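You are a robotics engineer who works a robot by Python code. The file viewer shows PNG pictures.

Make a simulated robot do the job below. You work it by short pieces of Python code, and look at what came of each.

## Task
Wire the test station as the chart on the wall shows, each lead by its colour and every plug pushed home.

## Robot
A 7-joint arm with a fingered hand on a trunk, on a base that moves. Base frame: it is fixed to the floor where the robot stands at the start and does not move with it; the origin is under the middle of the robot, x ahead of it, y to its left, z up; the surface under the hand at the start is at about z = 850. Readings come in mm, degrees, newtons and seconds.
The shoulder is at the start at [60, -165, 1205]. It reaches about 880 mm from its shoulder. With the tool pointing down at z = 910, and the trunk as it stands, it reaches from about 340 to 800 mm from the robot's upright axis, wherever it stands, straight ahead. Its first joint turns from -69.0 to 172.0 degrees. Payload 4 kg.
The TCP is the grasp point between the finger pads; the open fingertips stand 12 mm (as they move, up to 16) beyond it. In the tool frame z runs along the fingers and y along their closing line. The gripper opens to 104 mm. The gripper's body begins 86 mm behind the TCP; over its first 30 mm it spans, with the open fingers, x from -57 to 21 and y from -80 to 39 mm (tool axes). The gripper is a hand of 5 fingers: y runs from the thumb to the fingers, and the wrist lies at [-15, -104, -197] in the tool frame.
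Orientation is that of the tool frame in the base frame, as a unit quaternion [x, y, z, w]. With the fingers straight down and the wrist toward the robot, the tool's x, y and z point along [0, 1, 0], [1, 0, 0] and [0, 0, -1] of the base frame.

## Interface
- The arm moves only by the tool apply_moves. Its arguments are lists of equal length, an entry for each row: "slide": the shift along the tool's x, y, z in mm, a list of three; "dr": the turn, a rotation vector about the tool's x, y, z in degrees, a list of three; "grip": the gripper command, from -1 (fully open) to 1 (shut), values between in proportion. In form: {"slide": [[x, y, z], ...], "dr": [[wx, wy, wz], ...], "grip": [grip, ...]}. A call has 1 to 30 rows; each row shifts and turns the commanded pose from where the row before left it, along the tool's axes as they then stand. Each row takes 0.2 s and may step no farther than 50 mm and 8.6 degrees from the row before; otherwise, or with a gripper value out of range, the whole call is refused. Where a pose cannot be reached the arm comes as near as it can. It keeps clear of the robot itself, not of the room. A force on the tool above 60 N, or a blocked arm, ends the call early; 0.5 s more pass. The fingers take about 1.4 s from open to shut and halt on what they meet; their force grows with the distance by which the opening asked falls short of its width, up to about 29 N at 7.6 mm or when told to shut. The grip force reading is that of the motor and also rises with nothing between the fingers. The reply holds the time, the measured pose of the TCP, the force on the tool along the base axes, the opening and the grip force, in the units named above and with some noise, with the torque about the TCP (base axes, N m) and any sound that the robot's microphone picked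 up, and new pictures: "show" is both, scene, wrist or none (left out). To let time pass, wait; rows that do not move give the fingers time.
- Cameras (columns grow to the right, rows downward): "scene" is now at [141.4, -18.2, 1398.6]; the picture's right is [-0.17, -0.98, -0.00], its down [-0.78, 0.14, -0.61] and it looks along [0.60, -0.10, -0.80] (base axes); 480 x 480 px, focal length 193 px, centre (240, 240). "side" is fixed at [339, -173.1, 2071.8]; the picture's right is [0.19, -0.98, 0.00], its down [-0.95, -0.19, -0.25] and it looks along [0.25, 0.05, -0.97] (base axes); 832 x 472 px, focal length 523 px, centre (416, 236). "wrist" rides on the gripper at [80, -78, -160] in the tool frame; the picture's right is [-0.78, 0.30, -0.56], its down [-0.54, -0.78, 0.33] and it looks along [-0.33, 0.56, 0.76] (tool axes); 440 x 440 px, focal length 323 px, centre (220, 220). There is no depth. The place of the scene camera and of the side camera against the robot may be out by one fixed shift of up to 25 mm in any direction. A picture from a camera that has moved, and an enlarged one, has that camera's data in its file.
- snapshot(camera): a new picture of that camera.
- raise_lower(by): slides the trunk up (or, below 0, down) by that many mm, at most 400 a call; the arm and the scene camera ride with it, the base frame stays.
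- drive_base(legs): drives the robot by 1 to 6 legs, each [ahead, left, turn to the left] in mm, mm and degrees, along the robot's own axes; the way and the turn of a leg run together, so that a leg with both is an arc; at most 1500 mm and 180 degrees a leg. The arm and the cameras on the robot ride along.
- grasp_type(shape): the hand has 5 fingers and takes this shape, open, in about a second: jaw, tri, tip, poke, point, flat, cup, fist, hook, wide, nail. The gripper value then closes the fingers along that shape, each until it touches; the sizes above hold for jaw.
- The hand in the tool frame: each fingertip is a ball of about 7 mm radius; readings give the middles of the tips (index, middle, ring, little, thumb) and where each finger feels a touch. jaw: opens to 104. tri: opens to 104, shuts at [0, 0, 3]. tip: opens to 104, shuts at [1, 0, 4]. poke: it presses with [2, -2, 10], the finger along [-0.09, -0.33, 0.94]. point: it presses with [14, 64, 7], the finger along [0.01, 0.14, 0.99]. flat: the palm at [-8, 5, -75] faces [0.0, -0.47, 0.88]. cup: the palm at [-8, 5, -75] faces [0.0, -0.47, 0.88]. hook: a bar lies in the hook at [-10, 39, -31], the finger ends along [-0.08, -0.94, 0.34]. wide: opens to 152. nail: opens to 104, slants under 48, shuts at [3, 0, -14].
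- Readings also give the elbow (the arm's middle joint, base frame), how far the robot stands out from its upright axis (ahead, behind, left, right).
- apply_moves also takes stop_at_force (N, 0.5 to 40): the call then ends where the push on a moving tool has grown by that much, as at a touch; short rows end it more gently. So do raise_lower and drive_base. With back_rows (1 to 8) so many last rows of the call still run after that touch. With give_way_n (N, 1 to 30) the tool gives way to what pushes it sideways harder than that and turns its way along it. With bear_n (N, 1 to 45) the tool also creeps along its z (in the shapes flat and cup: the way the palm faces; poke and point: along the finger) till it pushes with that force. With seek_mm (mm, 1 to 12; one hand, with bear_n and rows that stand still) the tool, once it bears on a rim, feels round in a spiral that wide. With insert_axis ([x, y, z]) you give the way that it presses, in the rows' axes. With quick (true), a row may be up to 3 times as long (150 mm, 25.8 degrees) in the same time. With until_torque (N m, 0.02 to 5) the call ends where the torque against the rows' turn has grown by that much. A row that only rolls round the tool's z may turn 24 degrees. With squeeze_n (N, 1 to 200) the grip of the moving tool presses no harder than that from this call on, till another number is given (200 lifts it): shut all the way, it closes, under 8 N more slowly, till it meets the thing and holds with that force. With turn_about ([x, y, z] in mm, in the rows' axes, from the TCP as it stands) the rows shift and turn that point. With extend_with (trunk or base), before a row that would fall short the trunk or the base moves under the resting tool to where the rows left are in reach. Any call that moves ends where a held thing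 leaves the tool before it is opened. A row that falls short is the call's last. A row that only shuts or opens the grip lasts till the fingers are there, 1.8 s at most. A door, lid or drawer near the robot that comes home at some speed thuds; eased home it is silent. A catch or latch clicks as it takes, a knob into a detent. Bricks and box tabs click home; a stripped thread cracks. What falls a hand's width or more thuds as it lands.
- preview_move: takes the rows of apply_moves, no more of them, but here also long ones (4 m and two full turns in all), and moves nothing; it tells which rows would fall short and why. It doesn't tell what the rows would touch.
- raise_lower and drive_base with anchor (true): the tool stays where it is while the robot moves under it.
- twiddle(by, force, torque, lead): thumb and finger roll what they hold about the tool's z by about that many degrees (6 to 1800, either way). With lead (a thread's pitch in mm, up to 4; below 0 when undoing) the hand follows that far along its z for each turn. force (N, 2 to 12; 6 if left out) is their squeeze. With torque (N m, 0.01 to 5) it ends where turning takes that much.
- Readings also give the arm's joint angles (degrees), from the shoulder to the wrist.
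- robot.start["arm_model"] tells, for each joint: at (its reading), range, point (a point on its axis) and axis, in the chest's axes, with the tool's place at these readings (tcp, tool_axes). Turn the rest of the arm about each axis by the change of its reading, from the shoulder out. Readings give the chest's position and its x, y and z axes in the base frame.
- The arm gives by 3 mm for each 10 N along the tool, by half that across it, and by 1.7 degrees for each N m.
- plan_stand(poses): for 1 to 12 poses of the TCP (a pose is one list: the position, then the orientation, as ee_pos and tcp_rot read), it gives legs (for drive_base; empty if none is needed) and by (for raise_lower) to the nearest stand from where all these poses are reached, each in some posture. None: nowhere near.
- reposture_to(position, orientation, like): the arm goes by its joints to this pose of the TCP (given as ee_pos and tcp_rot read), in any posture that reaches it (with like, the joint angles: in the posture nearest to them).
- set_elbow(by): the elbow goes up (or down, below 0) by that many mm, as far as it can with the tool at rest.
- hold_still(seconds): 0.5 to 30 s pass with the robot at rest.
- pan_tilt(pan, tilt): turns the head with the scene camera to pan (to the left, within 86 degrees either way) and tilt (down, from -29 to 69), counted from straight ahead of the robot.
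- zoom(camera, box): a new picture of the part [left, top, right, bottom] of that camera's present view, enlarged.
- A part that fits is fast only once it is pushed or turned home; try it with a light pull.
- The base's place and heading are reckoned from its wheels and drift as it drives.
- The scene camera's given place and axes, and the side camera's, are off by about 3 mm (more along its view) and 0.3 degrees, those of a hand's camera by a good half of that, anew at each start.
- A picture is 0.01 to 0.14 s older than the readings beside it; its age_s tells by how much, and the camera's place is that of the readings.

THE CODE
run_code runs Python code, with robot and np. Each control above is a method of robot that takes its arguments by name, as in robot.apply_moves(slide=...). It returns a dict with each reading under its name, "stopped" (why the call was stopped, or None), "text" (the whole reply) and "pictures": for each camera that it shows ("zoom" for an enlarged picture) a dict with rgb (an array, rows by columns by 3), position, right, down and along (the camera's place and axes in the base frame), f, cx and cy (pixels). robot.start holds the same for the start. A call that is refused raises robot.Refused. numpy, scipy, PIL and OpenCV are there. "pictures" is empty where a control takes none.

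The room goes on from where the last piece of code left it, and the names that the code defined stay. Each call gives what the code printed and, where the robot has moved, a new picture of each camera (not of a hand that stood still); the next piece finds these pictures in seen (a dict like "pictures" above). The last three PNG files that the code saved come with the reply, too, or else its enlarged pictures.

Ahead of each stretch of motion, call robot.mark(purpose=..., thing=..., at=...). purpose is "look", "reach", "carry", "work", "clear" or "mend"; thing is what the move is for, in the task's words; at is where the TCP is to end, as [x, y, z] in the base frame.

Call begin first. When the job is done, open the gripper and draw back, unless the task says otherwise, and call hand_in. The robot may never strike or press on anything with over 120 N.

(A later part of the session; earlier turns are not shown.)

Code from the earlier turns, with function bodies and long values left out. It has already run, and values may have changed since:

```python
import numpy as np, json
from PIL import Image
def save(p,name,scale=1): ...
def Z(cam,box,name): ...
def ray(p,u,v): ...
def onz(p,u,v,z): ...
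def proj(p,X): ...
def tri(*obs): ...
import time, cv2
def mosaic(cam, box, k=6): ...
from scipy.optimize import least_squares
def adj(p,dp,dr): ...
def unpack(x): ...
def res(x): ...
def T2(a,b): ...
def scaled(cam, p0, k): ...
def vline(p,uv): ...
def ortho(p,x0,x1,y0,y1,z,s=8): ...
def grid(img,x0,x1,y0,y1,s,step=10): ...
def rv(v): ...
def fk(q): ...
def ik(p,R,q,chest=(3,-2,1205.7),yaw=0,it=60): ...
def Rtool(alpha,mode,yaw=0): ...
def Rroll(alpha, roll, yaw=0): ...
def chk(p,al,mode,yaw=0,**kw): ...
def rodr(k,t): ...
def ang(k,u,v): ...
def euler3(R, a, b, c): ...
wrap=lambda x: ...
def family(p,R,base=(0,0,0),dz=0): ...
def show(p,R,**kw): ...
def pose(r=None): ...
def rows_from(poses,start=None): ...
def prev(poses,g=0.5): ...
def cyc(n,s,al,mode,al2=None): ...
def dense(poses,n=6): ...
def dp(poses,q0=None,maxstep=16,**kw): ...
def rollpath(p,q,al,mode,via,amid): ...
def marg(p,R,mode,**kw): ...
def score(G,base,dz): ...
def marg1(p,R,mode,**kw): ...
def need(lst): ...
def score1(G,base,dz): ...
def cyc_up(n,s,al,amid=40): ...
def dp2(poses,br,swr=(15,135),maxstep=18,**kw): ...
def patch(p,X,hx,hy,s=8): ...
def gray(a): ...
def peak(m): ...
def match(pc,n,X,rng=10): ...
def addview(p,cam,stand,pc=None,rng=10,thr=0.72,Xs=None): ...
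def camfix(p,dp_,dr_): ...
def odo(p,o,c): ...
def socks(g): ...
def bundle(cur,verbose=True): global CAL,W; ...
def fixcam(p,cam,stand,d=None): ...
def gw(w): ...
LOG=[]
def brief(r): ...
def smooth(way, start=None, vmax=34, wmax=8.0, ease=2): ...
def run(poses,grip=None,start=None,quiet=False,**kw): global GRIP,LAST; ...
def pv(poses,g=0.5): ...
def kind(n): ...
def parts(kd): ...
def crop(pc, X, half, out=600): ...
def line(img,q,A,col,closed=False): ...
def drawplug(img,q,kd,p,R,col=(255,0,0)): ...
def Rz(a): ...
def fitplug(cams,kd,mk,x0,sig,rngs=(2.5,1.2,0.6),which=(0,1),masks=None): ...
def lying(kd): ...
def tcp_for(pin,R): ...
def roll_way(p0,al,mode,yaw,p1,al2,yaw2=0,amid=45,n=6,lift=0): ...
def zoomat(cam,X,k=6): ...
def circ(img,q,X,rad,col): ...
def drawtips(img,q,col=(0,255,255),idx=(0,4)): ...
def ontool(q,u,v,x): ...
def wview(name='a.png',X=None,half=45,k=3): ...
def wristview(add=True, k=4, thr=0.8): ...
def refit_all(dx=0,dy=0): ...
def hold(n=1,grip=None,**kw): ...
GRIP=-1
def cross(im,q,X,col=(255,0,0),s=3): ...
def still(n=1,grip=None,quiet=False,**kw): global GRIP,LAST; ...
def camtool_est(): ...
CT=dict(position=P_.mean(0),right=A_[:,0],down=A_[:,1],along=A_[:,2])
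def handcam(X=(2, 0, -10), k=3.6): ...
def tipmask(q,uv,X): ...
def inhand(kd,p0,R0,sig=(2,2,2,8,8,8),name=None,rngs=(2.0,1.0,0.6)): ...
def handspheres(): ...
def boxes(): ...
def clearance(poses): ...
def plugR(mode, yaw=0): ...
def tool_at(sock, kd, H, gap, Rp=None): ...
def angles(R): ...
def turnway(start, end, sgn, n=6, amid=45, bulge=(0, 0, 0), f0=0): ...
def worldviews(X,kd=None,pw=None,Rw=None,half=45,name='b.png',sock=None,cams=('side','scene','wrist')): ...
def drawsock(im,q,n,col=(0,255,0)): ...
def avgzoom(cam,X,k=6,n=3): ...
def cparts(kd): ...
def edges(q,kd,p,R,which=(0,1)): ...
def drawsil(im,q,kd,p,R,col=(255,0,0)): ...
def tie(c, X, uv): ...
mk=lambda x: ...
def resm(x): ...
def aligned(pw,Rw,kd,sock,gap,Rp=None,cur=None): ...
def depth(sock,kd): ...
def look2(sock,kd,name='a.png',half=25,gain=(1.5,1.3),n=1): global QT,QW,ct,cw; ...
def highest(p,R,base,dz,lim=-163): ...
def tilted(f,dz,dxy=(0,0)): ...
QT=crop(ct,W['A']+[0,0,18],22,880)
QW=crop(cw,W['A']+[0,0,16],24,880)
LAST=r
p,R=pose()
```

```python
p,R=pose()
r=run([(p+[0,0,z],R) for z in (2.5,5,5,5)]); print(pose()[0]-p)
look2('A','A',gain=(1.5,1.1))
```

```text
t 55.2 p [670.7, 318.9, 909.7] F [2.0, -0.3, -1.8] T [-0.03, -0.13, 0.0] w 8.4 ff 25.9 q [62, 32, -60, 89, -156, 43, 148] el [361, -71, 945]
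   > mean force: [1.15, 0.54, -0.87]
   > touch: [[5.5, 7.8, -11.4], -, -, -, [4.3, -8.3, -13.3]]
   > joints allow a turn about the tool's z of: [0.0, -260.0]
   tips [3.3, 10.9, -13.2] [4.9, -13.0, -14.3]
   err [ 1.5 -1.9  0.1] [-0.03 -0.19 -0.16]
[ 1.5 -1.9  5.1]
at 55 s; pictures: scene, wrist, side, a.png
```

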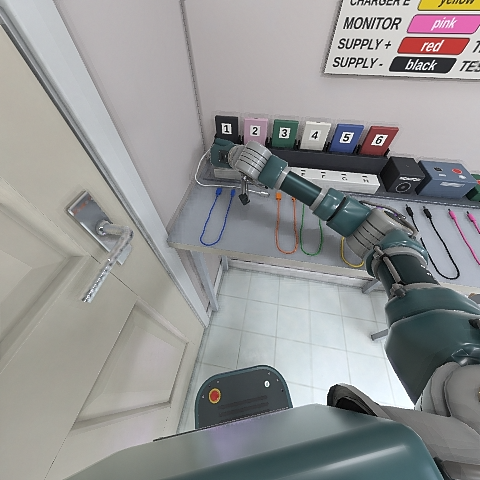

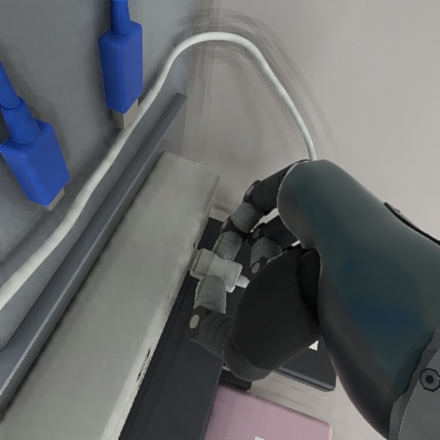

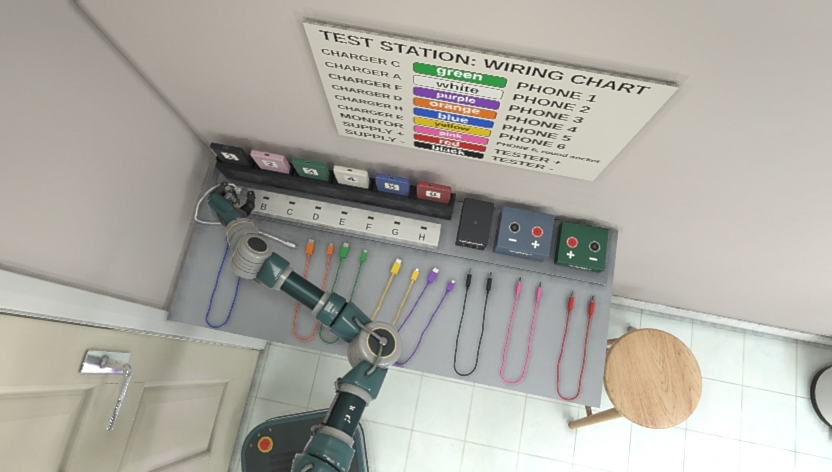

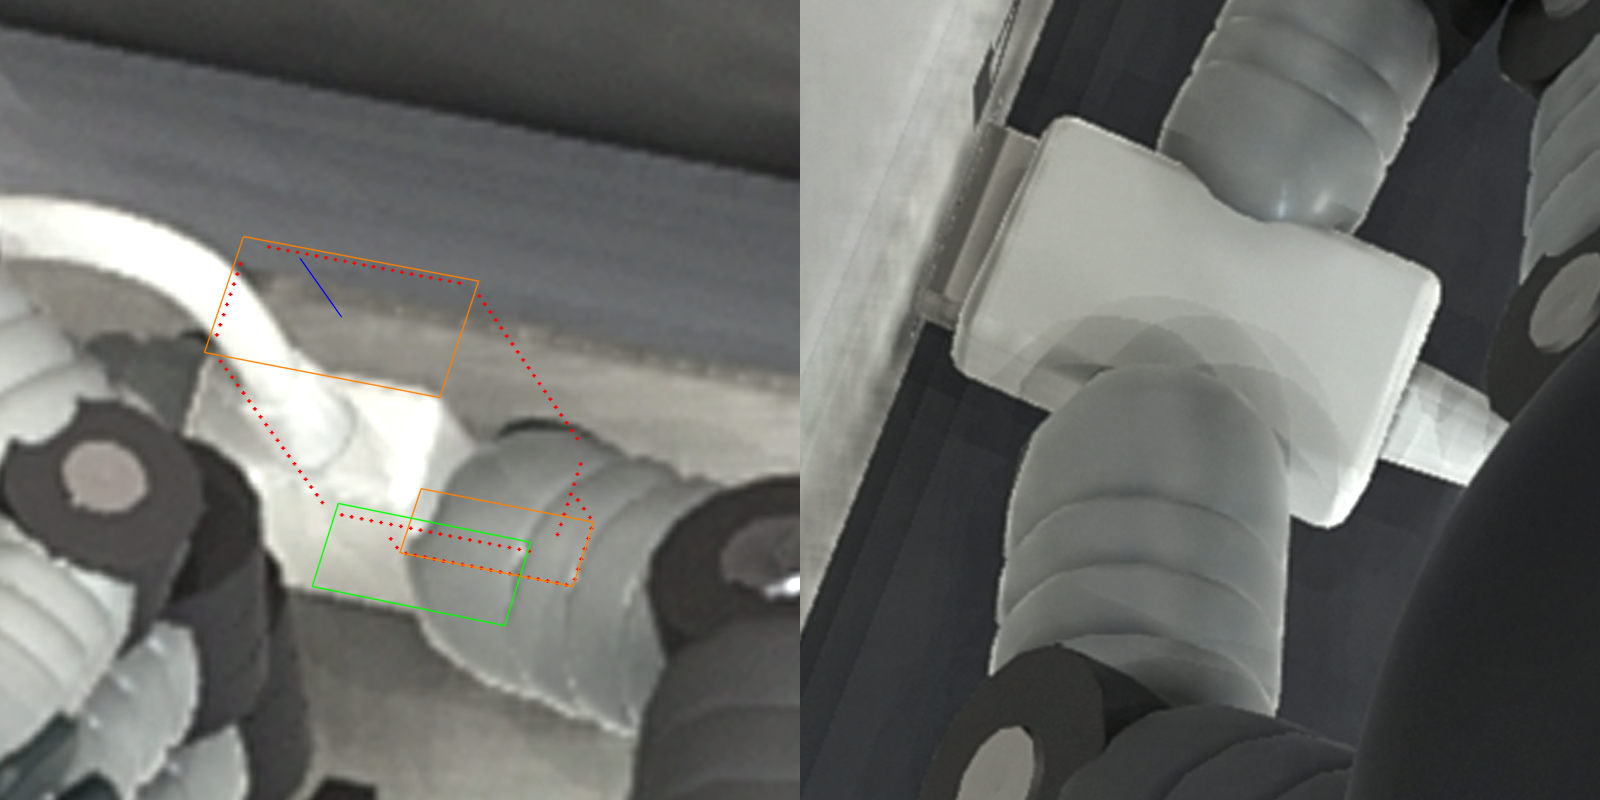

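```python
p,R=pose()
r=run([(p+[-0.6,1.4,0],R),(p+[-0.9,2.4,-0.5],R)]+[(p+[-0.9,2.4,-z],R) for z in (2,3.5,5,6.5,6.5,6.5)]); print(pose()[0]-p)
look2('A','A',gain=(1.5,1.1))
```

```text
t 57.2 p [668.5, 321.7, 909.7] F [1.6, -0.7, 2.7] T [-0.04, -0.02, -0.03] w 7.7 ff 25.6 q [62, 31, -60, 89, -157, 42, 148] el [361, -72, 946]
   > mean force: [2.81, -0.84, 2.04]
   > touch: [[4.5, 7.8, -10.8], -, -, -, [1.3, -8.8, -12.8]]
   > joints allow a turn about the tool's z of: [0.0, -260.0]
   tips [4.0, 11.9, -12.0] [1.4, -13.0, -15.3]
   err [-1.3  0.4  6.5] [ 0.03 -0.22  0.16]
[-2.2  2.8  0. ]
at 57 s; pictures: scene, wrist, side, a.png
```

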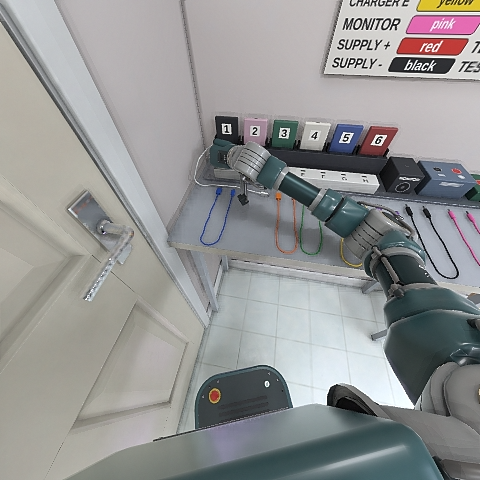

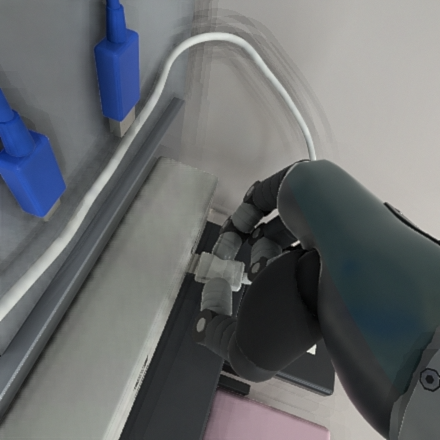

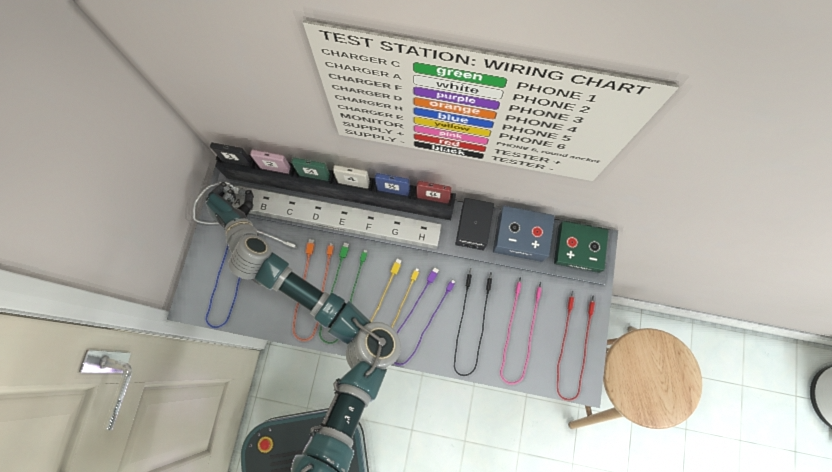

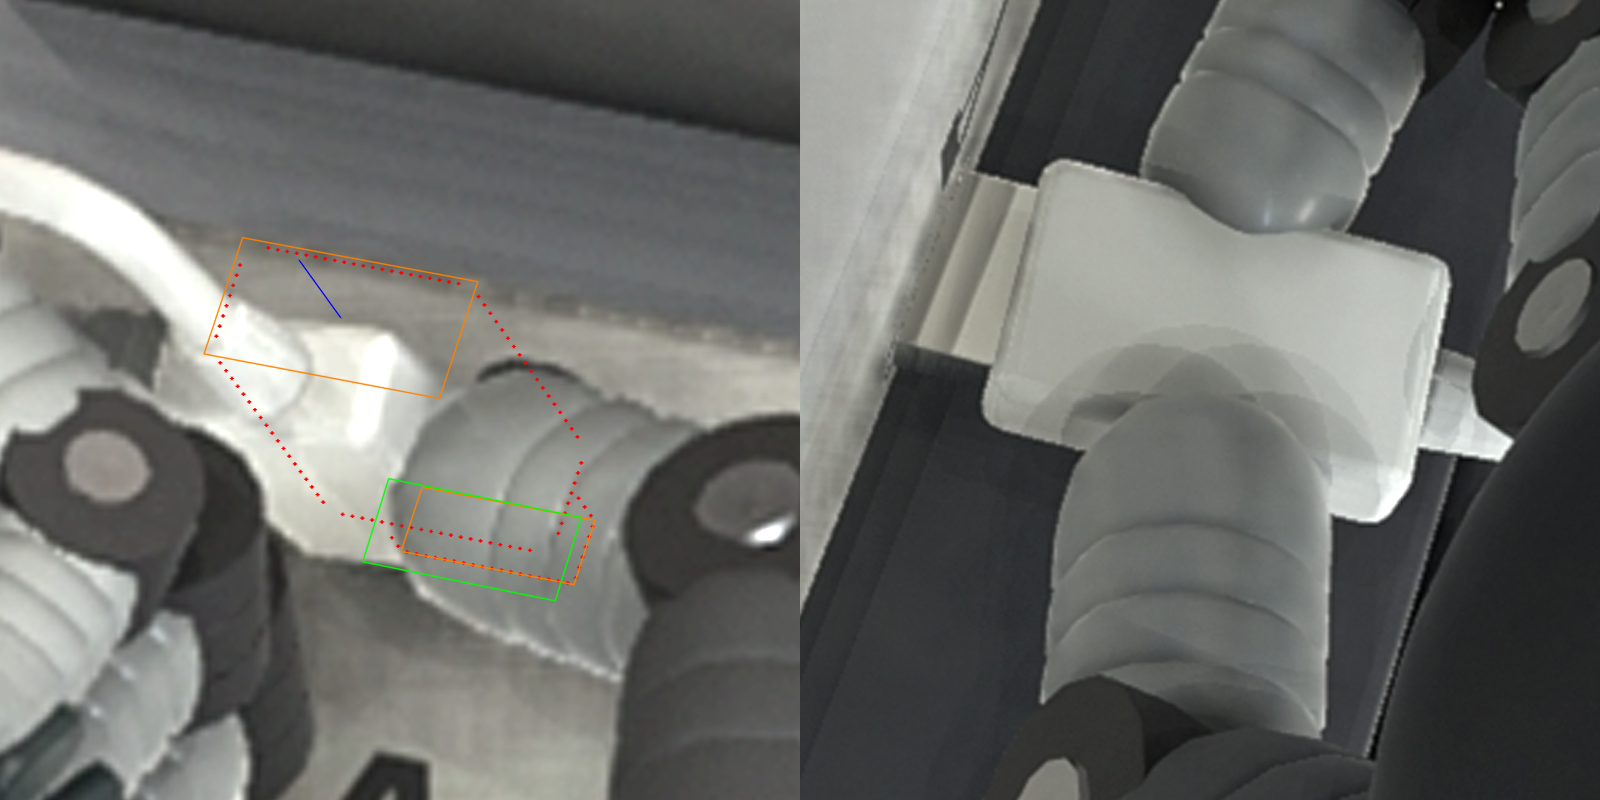

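```python
for r_ in LOG[-16:]:
    q=np.array(r_['joint angles']); pp,RR,pts,axs=fk(q); C=np.array(r_['chest axes']).T
    print(r_['clock'],r_['ee_pos'],'fk-ee',(C@pp+r_['chest position']-r_['ee_pos']).round(1),r_['joint angles'],r_['chest position'],r_['ft_force'],r_['trunk travel left (down, up)'])
print(robot.snapshot(camera='wrist')['pictures']['wrist']['position'], pose()[0]+pose()[1]@CT['position'])
print(prev([(pose()[0]+[0,0,-0.01],pose()[1])],1)['text']); p,R=pose(); print([(p+R@np.array(t)).round(1).tolist() for t in LAST['fingertips']])
```

```text
33.1 [617.6, 270.2, 944.6] fk-ee [-3.8  1.2  3.1] [107.5, 35.2, -106.2, 87.1, -90.6, 55.0, 97.4] [-58.2, 123.4, 1075.2] [0.3, 0.4, -0.6] [-570.0, 340.0]
35.1 [668.8, 322.4, 924.9] fk-ee [-2.4  0.2  0.9] [76.7, 38.3, -80.8, 88.6, -150.1, 29.2, 154.1] [-58.4, 123.2, 1075.9] [0.7, -0.6, -0.4] [-570.0, 340.0]
36.6 [666.0, 322.5, 915.6] fk-ee [-1.9  0.6 -0.1] [65.3, 33.1, -66.4, 90.1, -162.9, 41.6, 156.7] [-58.4, 123.5, 1073.8] [0.3, -0.5, -0.1] [-570.0, 340.0]
38.8 [666.1, 320.9, 908.2] fk-ee [-3.9  2.7  1.6] [57.2, 29.6, -55.2, 90.0, -163.0, 43.2, 146.4] [-59.2, 123.9, 1076.0] [-0.9, -1.0, -0.1] [-571.0, 339.0]
41.7 [667.1, 321.9, 900.2] fk-ee [-4.2  1.6  1.6] [57.0, 29.3, -55.0, 88.8, -160.7, 42.6, 145.5] [-59.9, 122.1, 1075.6] [-3.6, -4.5, 10.5] [-571.0, 339.0]
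42.3 [666.8, 321.8, 900.2] fk-ee [-4.1  0.3  1.4] [57.0, 29.5, -55.0, 89.1, -160.5, 42.9, 145.4] [-59.0, 121.8, 1076.0] [-0.7, -1.3, 5.6] [-571.0, 339.0]
44.8 [665.2, 321.4, 900.8] fk-ee [-3.1  1.6  2.2] [57.0, 29.5, -54.8, 89.5, -160.5, 43.4, 145.5] [-58.1, 123.0, 1076.5] [0.5, -0.2, 0.6] [-571.0, 339.0]
45.9 [669.1, 322.4, 907.6] fk-ee [-2.3  0.2  3.2] [58.0, 29.4, -54.6, 88.8, -159.2, 43.5, 144.5] [-58.1, 123.0, 1076.5] [0.3, 0.4, -0.1] [-571.0, 339.0]
47.0 [669.6, 322.4, 907.4] fk-ee [-2.3  0.3  3.1] [68.9, 34.2, -71.6, 88.7, -159.9, 39.2, 159.6] [-58.0, 122.9, 1076.0] [-0.1, 0.3, 0.1] [-571.0, 339.0]
47.7 [669.6, 322.1, 909.6] fk-ee [-2.6  0.6  0.7] [67.4, 33.6, -68.4, 88.4, -156.4, 40.4, 155.7] [-57.3, 123.2, 1076.9] [0.2, -0.7, 0.5] [-571.0, 339.0]
49.0 [669.8, 322.2, 909.4] fk-ee [-2.5  0.7  0.8] [67.4, 33.6, -68.4, 88.4, -156.5, 40.4, 155.8] [-57.2, 123.4, 1076.8] [0.7, -0.4, -0.1] [-571.0, 339.0]
51.0 [669.5, 320.7, 907.0] fk-ee [-2.6  1.2  1.2] [62.0, 31.6, -60.6, 88.1, -157.0, 41.5, 149.5] [-59.5, 122.7, 1075.7] [1.8, 2.0, 12.9] [-571.0, 339.0]
52.0 [670.4, 320.9, 901.2] fk-ee [-3.1  1.9  3.5] [61.4, 31.5, -60.4, 87.8, -157.4, 40.8, 149.5] [-59.7, 123.3, 1075.9] [2.0, -0.3, 16.2] [-571.0, 339.0]
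53.5 [669.2, 320.8, 904.6] fk-ee [-1.8  0.3  1.2] [61.8, 31.7, -60.3, 88.4, -156.4, 42.0, 148.8] [-57.3, 122.9, 1075.7] [2.3, 1.7, 2.7] [-571.0, 339.0]
55.2 [670.7, 318.9, 909.7] fk-ee [-3.7  1.   1.1] [62.1, 31.9, -60.0, 89.1, -156.3, 42.8, 148.5] [-56.6, 123.4, 1075.4] [2.0, -0.3, -1.8] [-571.0, 339.0]
57.2 [668.5, 321.7, 909.7] fk-ee [-3.1  1.6  1.7] [61.7, 31.3, -59.7, 88.7, -156.8, 42.5, 148.5] [-58.0, 122.6, 1076.6] [1.6, -0.7, 2.7] [-571.0, 339.0]
[489.9 243.6 901.2] [489.33 243.04 902.89]
every row is in reach
fingertips at the last pose, as now bent (base frame): [[656.0, 334.0, 904.0], [619.0, 320.0, 935.0], [620.0, 318.0, 952.0], [619.0, 316.0, 966.0], [654.0, 309.0, 908.0]]
[[655.8, 333.5, 910.9], [618.7, 319.2, 942.0], [619.6, 318.3, 959.1], [619.0, 315.4, 972.3], [654.1, 308.6, 914.7]]
at 57 s; pictures: scene, wrist, side
```

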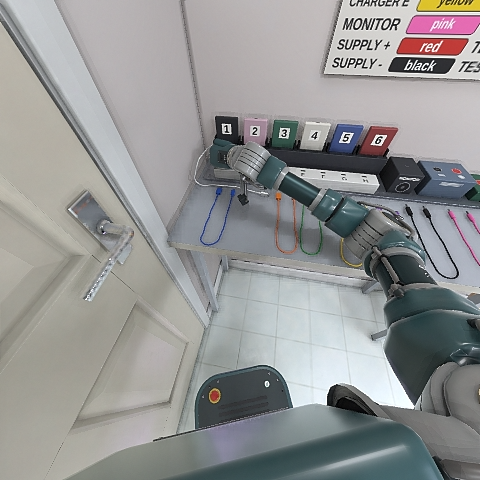

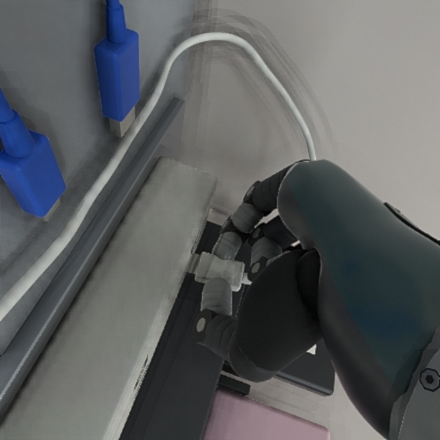

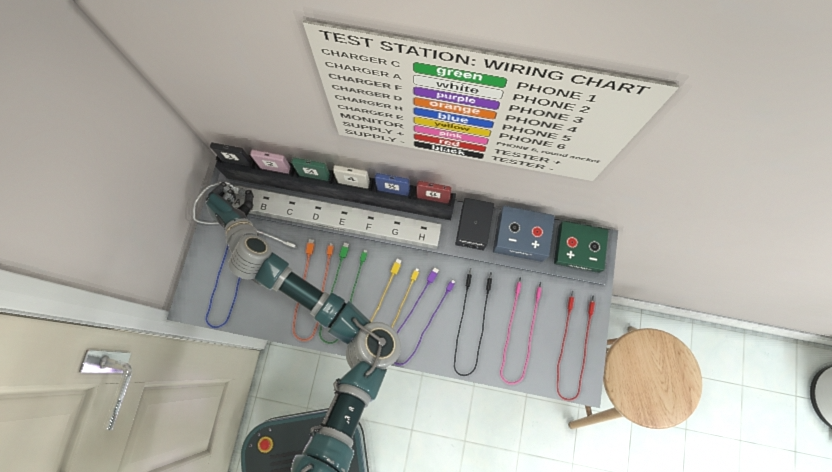

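```python
def cmdpos():
    r=robot.preview_move(slide=[[0,0,0]],dr=[[0,0,0]],grip=[GRIP]); T=np.array(r['fingertips at the last pose, as now bent (base frame)']); p,R=pose()
    return (T-np.array(LAST['fingertips'])@R.T).mean(0)
def press(N,rows=6,shift=(0,0,0),**kw):
    global LAST
    p,R=pose(); s=(R.T@np.array(shift,float)).tolist()
    r=robot.apply_moves(slide=[s]+[[0,0,0]]*(rows-1),dr=[[0,0,0]]*rows,grip=[GRIP]*rows,bear_n=N,insert_axis=(R.T@[0,0,-1.0]).tolist(),**kw); LAST=r; LOG.append(r); brief(r); return r
p,R=pose(); r=run([(p+[1.5,-1.8,0],R)],quiet=True)
r=press(20); print(pose()[0]-p,cmdpos())
look2('A','A',gain=(1.5,1.1))
```

```text
t 59.6 p [670.0, 321.9, 902.3] F [0.1, -4.2, 17.7] T [0.05, 0.21, 0.0] w 8.4 ff 25.7 q [60, 31, -59, 88, -158, 41, 148] el [357, -66, 935]
   > mean force: [1.74, -1.31, 12.73]
   > touch: [[4.6, 8.2, -11.9], -, -, -, [0.6, -8.6, -13.3]]
   > joints allow a turn about the tool's z of: [0.0, -260.0]
   tips [2.7, 10.3, -13.1] [1.0, -12.8, -15.4]
[ 1.5  0.2 -7.4] [669.86 320.59 885.69]
at 60 s; pictures: scene, wrist, side, a.png
```

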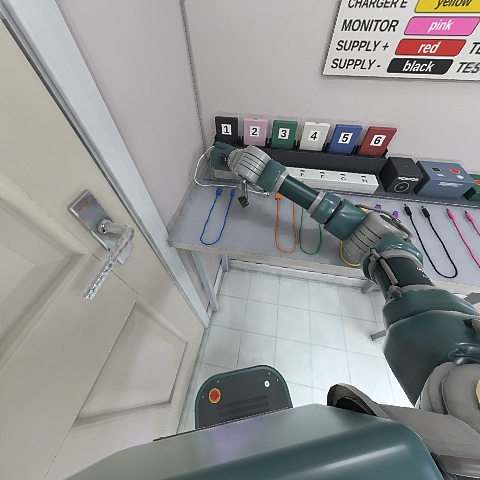

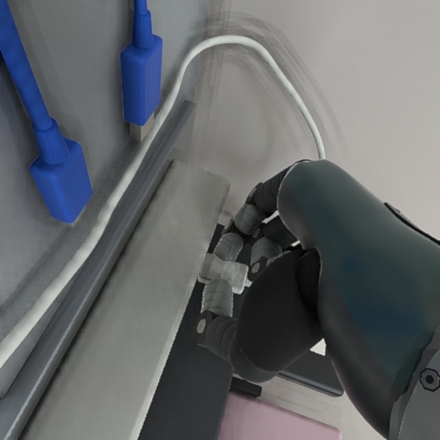

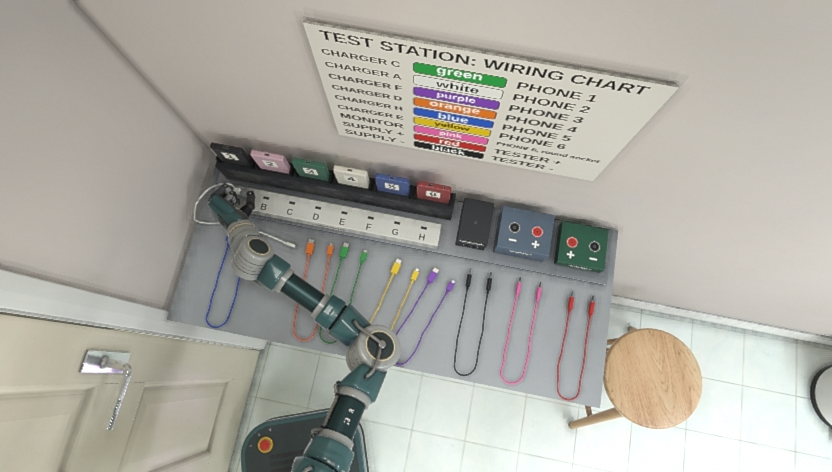

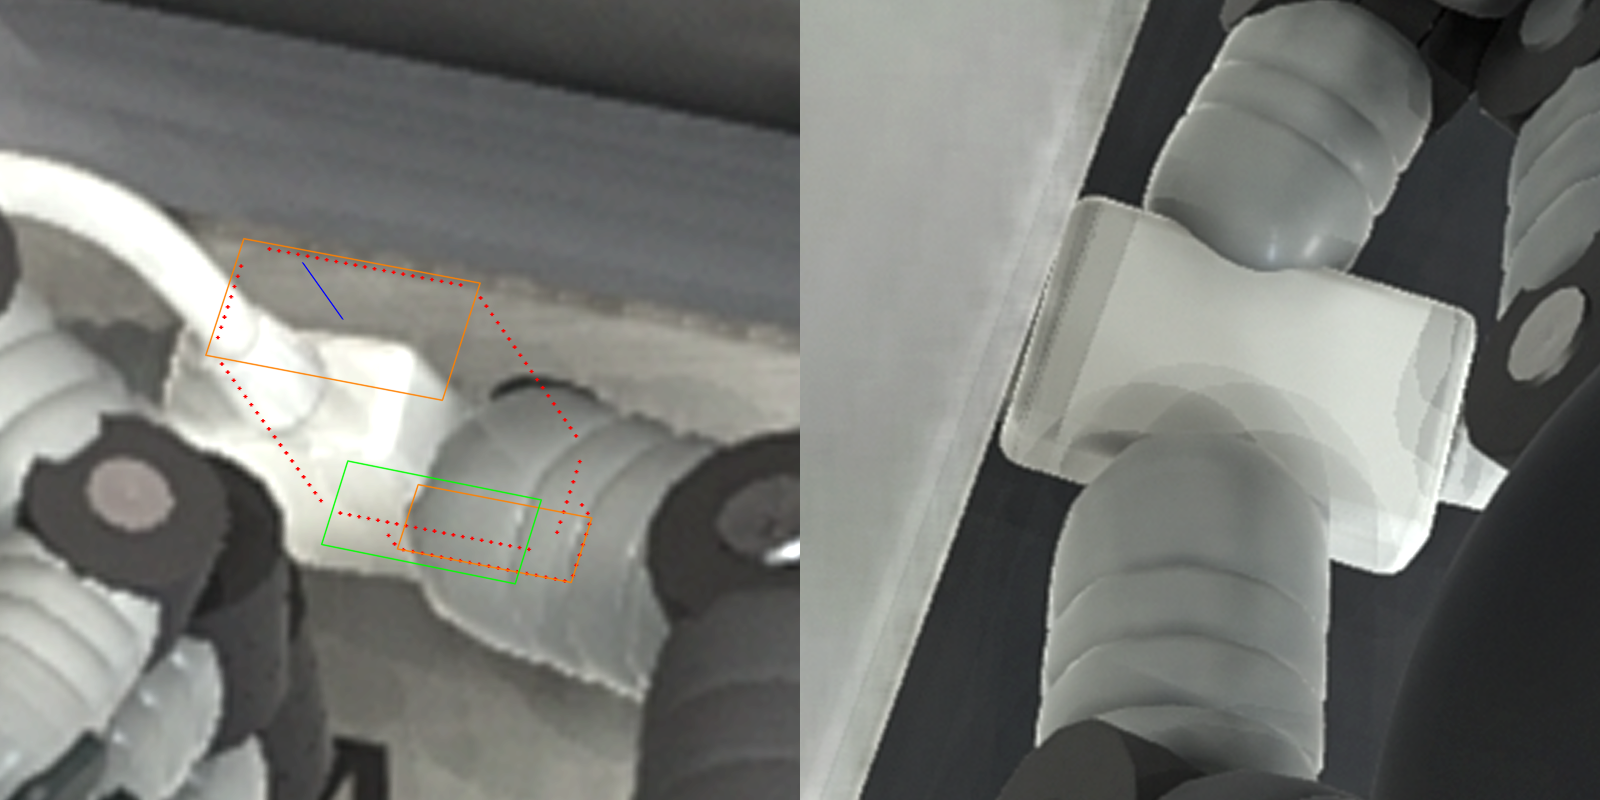

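```python
def step(d,n=2,quiet=True,**kw):
    global LAST
    p,R=pose(); s=(R.T@np.array(d,float)).tolist()
    r=robot.apply_moves(slide=[s]+[[0,0,0]]*n,dr=[[0,0,0]]*(n+1),grip=[GRIP]*(n+1),**kw); LAST=r; LOG.append(r)
    print(r['ee_pos'],'cmd',cmdpos().round(1),'F',r.get('mean force'),r['ft_force'],'T',r['ft_torque'],'tips',r['fingertips'][0],r['fingertips'][4],r.get('heard',''),r['stopped'] or '')
    return r
r=step([0,-0.4,8]); r=step([0,-0.3,6])
for i in range(7):
    if r['mean force'][2]<-2.5 or r['ee_pos'][2]>907.5: break
    r=step([0,0,2])
look2('A','A',gain=(1.5,1.1))
```

```text
[670.2, 322.0, 902.7] cmd [669.7 320.3 893.3] F [-0.22, -1.93, 6.44] [-1.0, -2.3, 6.7] T [0.06, 0.07, -0.01] tips [2.7, 10.3, -13.1] [1.0, -12.8, -15.4]  
[669.5, 322.3, 903.0] cmd [669.7 320.3 899.1] F [1.16, -0.21, 0.92] [1.5, -0.1, 1.2] T [0.04, -0.03, -0.03] tips [2.7, 10.3, -13.1] [0.7, -13.4, -14.9]  
[669.8, 322.3, 903.5] cmd [669.8 320.2 901.1] F [-0.08, 0.18, 0.03] [0.1, 0.7, -0.1] T [0.04, -0.06, -0.03] tips [2.7, 10.3, -13.1] [2.3, -13.1, -16.0]  
[669.9, 322.2, 903.5] cmd [669.8 320.2 903. ] F [-0.55, 1.16, 0.42] [-0.9, 1.6, -0.7] T [0.06, -0.03, -0.02] tips [2.7, 10.3, -13.1] [2.3, -13.1, -16.0]  
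[671.4, 320.5, 904.7] cmd [669.8 320.1 905. ] F [-0.41, 2.17, 0.04] [-1.3, 2.5, -0.7] T [0.03, -0.04, 0.01] tips [2.7, 10.3, -13.1] [2.3, -13.1, -16.0]  
[670.2, 320.3, 904.8] cmd [669.8 319.9 907.1] F [-1.57, 0.58, -1.99] [-1.2, 0.4, -2.4] T [-0.01, -0.11, -0.03] tips [2.7, 10.3, -13.1] [2.3, -13.1, -16.0]  
[671.6, 320.9, 907.1] cmd [669.8 320.  908.9] F [-0.64, 1.05, -1.98] [-0.8, 0.4, -3.4] T [-0.01, -0.14, 0.0] tips [2.7, 10.3, -13.1] [2.3, -13.1, -16.0]  
[671.1, 319.8, 911.6] cmd [669.5 320.2 911.2] F [-0.05, -0.03, -0.06] [-0.2, -0.5, 1.5] T [-0.02, 0.02, 0.0] tips [2.7, 10.3, -13.1] [0.2, -13.3, -15.4] pop
at 67 s; pictures: scene, wrist, side, a.png
```

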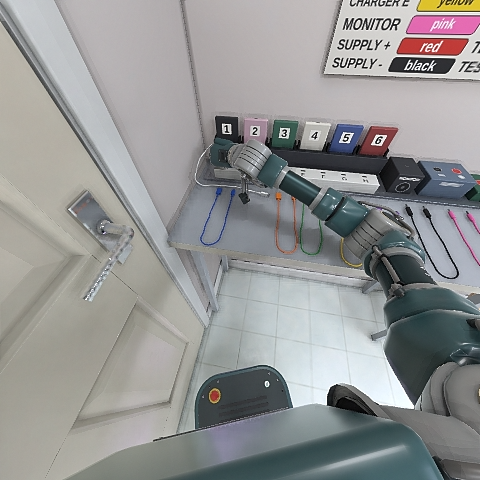

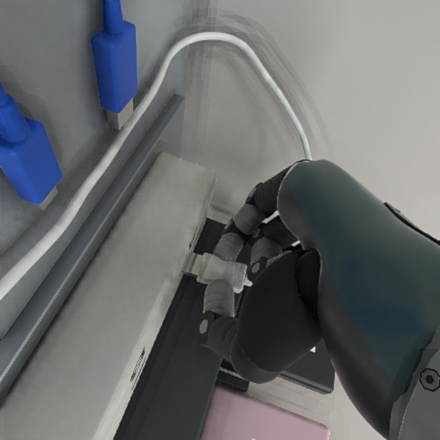

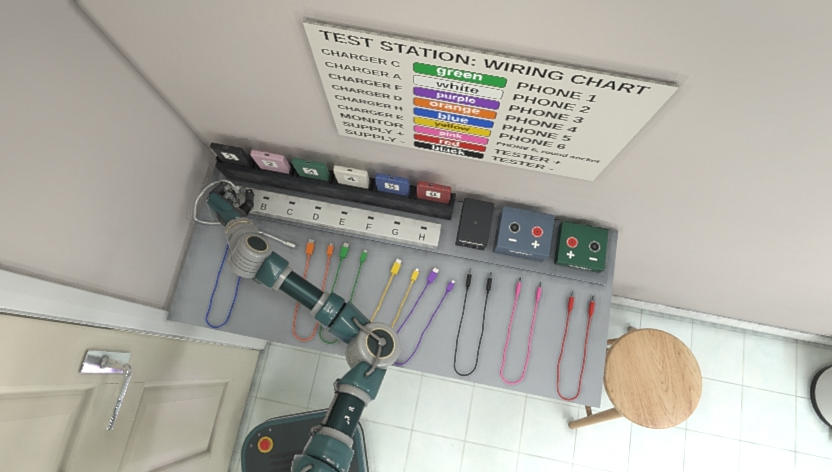

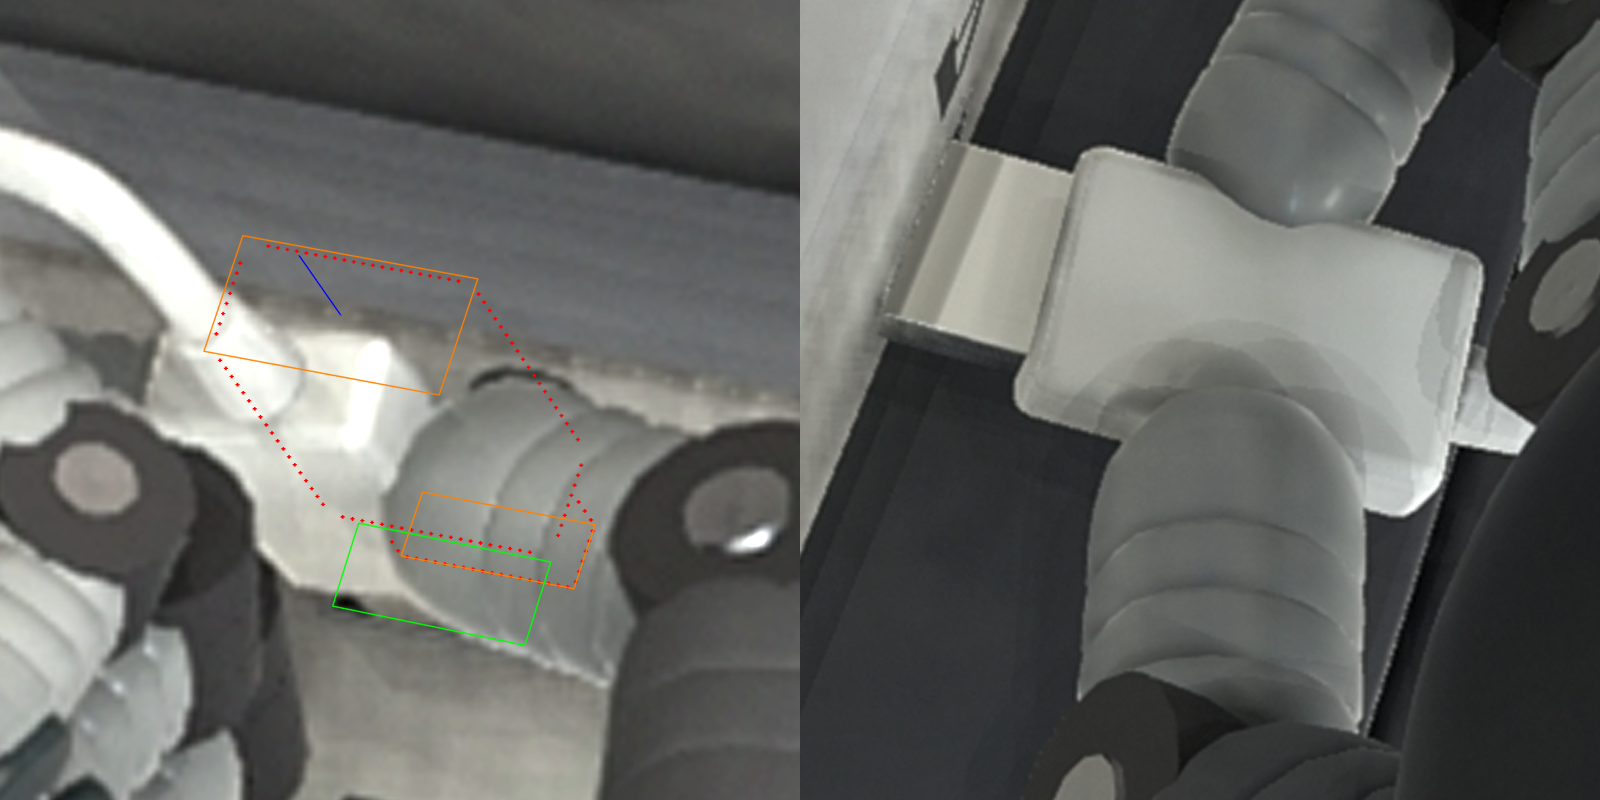

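```python
print(LAST['elbow'])
r=press(21,rows=9,shift=(0,-0.5,0)); print(cmdpos())
look2('A','A',gain=(1.5,1.1))
```

```text
[359.6, -68.3, 944.5]
t 68.6 p [667.9, 321.9, 901.6] F [1.7, 1.8, 17.8] T [-0.03, 0.16, -0.11] w 7.3 ff 25.6 q [60, 31, -58, 88, -157, 42, 146] el [356, -64, 934]
   > mean force: [0.87, 2.53, 15.66]
   > touch: [[2.4, 7.9, -12.0], -, -, -, [-2.3, -7.1, -10.6]]
   > joints allow a turn about the tool's z of: [0.0, -260.0]
   tips [5.3, 11.1, -12.9] [-6.1, -11.8, -15.9]
[670.01 320.08 890.65]
at 69 s; pictures: scene, wrist, side, a.png
```

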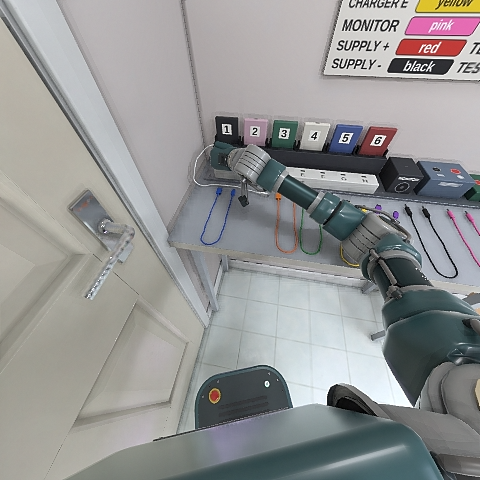

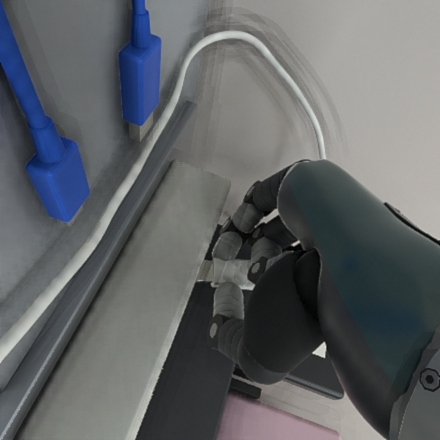

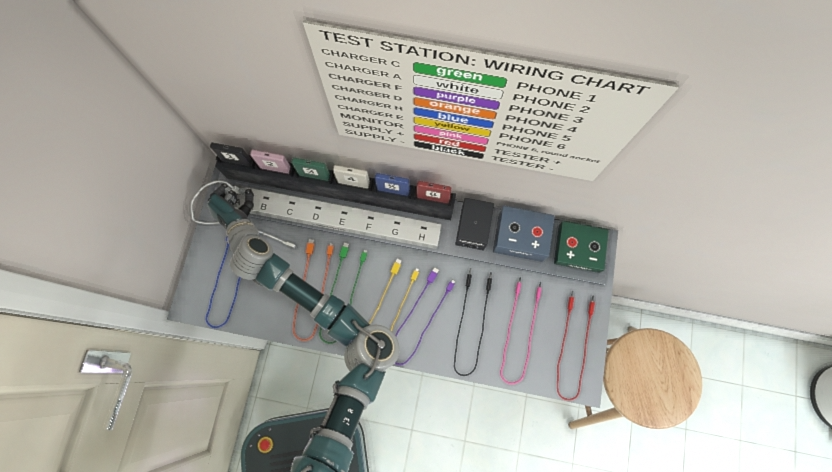

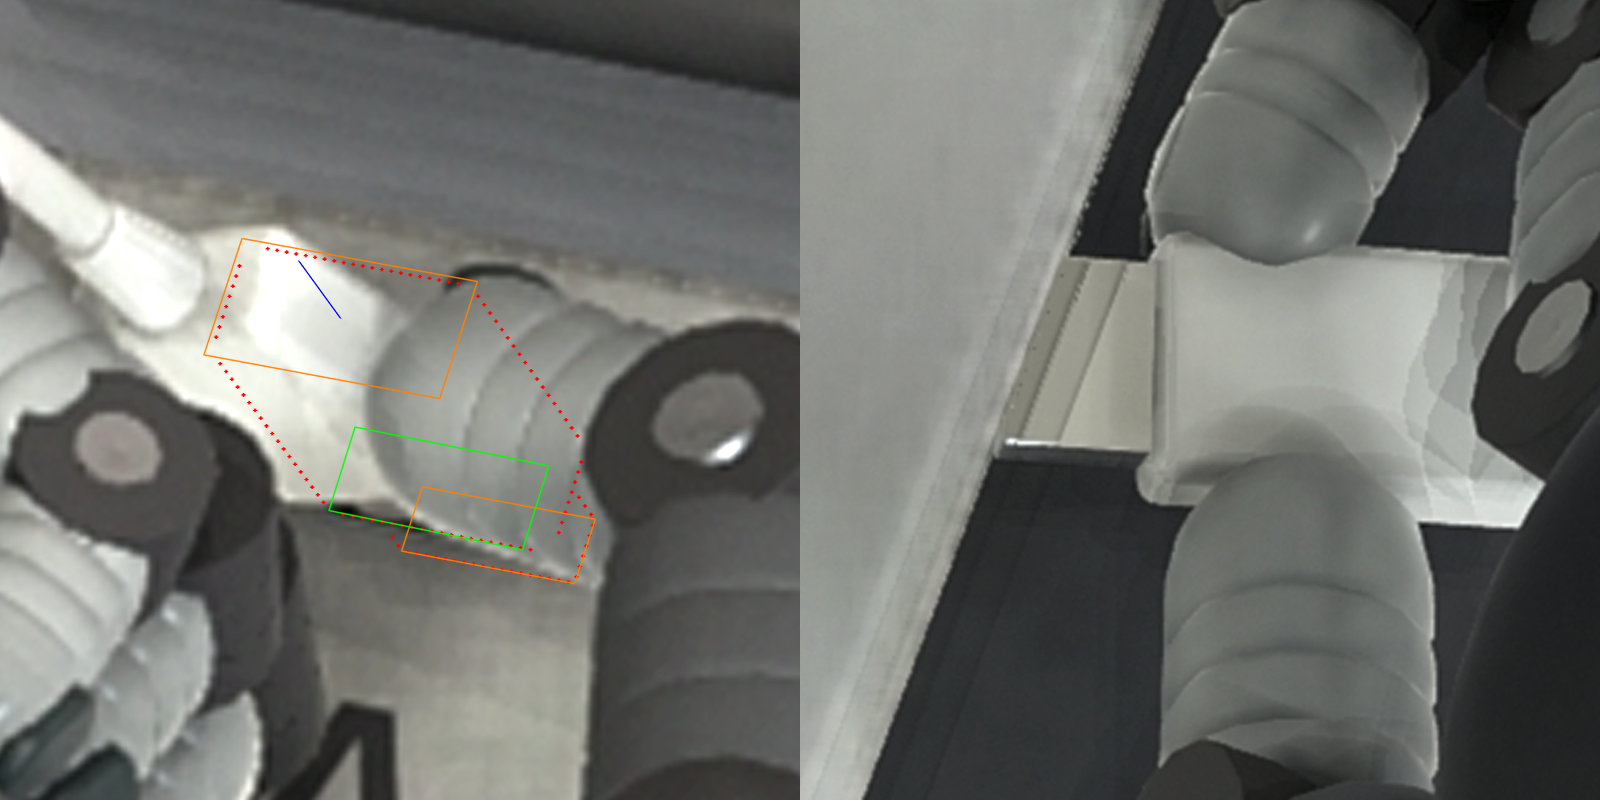

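```python
robot.mark(purpose='mend',thing='white lead, large plug, at charger A',at=[670,320,914])
p,R=pose()
r=run([(p+[0,0,z],R) for z in (4,9,14,18,21,22,22)]); print(cmdpos())
look2('A','A',gain=(1.5,1.1),half=28)
```

```text
t 70.1 p [670.0, 318.1, 911.1] F [-0.2, 0.7, -1.0] T [-0.02, 0.0, 0.0] w 7.4 ff 25.1 q [61, 31, -57, 89, -156, 44, 146] el [359, -67, 939]
   > touch: [[3.6, 7.2, -13.9], -, -, -, [0.9, -6.9, -12.8]]
   > joints allow a turn about the tool's z of: [0.0, -260.0]
   tips [5.3, 11.1, -12.9] [-1.1, -12.9, -14.8]
   err [  2.1  -3.8 -12.5] [-0.17  0.47 -0.38]
[670.18 319.78 912.35]
at 70 s; pictures: scene, wrist, side, a.png
```

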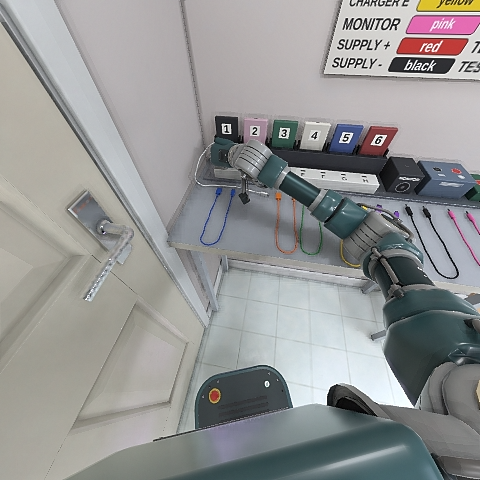

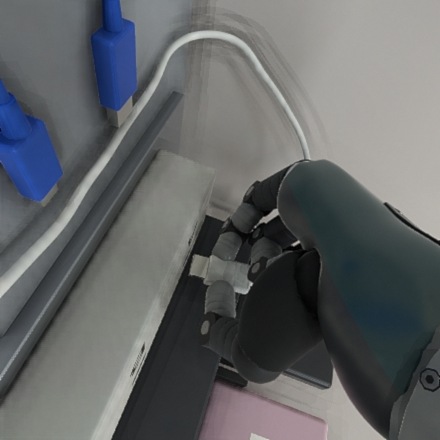

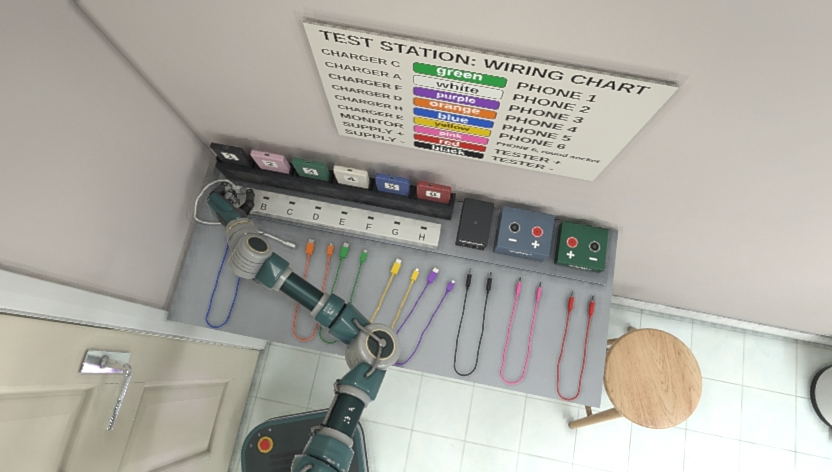

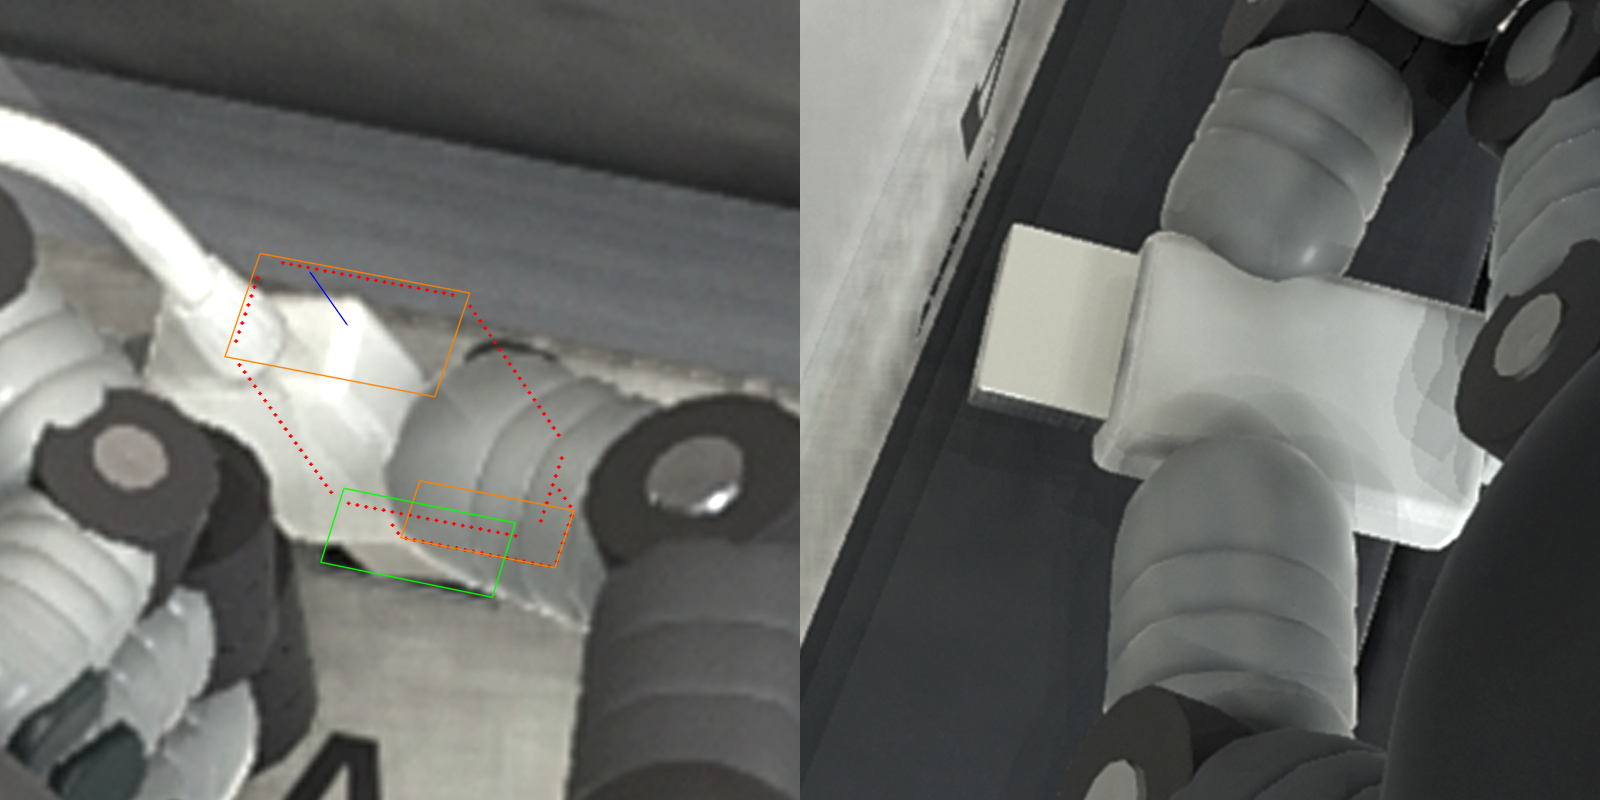

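```python
cw_t,e=tie(QW,W['A'],(155,241)); print('tie',e)
def ptfit(obs,c0,R0,prior=None):
    mk=lambda x:(c0+x[:3],rv(np.radians(x[3:]))@R0)
    def res(x):
        p_,R_=mk(x); r_=[(proj(c,p_+R_@np.array(X,float))-uv)/s for c,X,uv,s in obs]
        if prior is not None: r_.append(x/np.array(prior))
        return np.concatenate(r_)
    s=least_squares(res,np.zeros(6),loss='soft_l1'); print('fit',s.x,'res',s.fun.round(1)); return mk(s.x)
obs=[(cw_t,(22,-6,2.25),(215,223),2),(cw_t,(22,6,2.25),(179,385),2),(cw_t,(22,6,-2.25),(170,402),3),(cw_t,(13,-6,2.25),(341,254),4),(cw_t,(-12.6,7.6,-3.6),(652,545),6),
(QT,(-13,-7.6,3.6),(145,380),4),(QT,(-13,7.6,3.6),(337,372),4),(QT,(-13,7.6,-3.6),(358,298),4),(QT,(12.6,-7.6,3.8),(290,537),4),(QT,(22,-6,2.25),(368,568),5)]
pw,Rw=ptfit(obs,W['A']+[0,0,26],plugR('')); print('tip',pw+Rw@[22,0,0]-W['A'])
def both(kd,pw,Rw,sock,cams,name='a.png',gain=1.4):
    out=[]
    for q in cams:
        im=cv2.convertScaleAbs(q['rgb'],alpha=gain); drawsil(im,q,kd,pw,Rw); drawsock(im,q,sock); out.append(im)
    Image.fromarray(np.hstack(out)).save(name)
both('A',pw,Rw,'A',[QT,cw_t])
tgt,H=aligned(pw,Rw,'A',W['A'],-9); print(H,angles(tgt[1]),clearance([tgt]))
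for base,dz in [((-63,125,20.3),-130),((-63,125,20.3),-190),((-63,125,20.3),-240),((-130,125,20.3),-130),((-130,125,20.3),-190),((-160,125,20.3),-190)]:
    print(base,dz,highest(*tgt,base,dz,lim=-158))
```

```text
tie [-0.48  1.21  1.42]
fit [ 0.59 -1.27  0.02 -8.01  3.92  6.32] res [ 0.8 -0.8 -0.6  0.2 -0.4  0.3  0.6  0.3 -2.4  1.  -1.1  0.1 -0.5  3.5 -0.2 -1.6  0.5 -0.6  0.7  0.4]
tip [-0.74 -4.41  4.29]
(array([ -3.77,   1.25, -15.09]), array([[ 0.92, -0.16,  0.35],
       [-0.13, -0.99, -0.1 ],
       [ 0.36,  0.05, -0.93]])) (np.float64(20.92371567284352), np.float64(-81.69726185438755), np.float64(-2.8567893590671796)) {'table': (1.3, 0, [86, -88, -174]), 'charger': (-6.2, 0, [2, -39, -18])}
(-63, 125, 20.3) -130 none
(-63, 125, 20.3) -190 none
(-63, 125, 20.3) -240 none
(-130, 125, 20.3) -130 none
(-130, 125, 20.3) -190 none
(-160, 125, 20.3) -190 (72, [75, 27, -70, 66, -158, 28, 161], [287.0, -31.0, 942.0])
at 70 s; pictures: a.png
```

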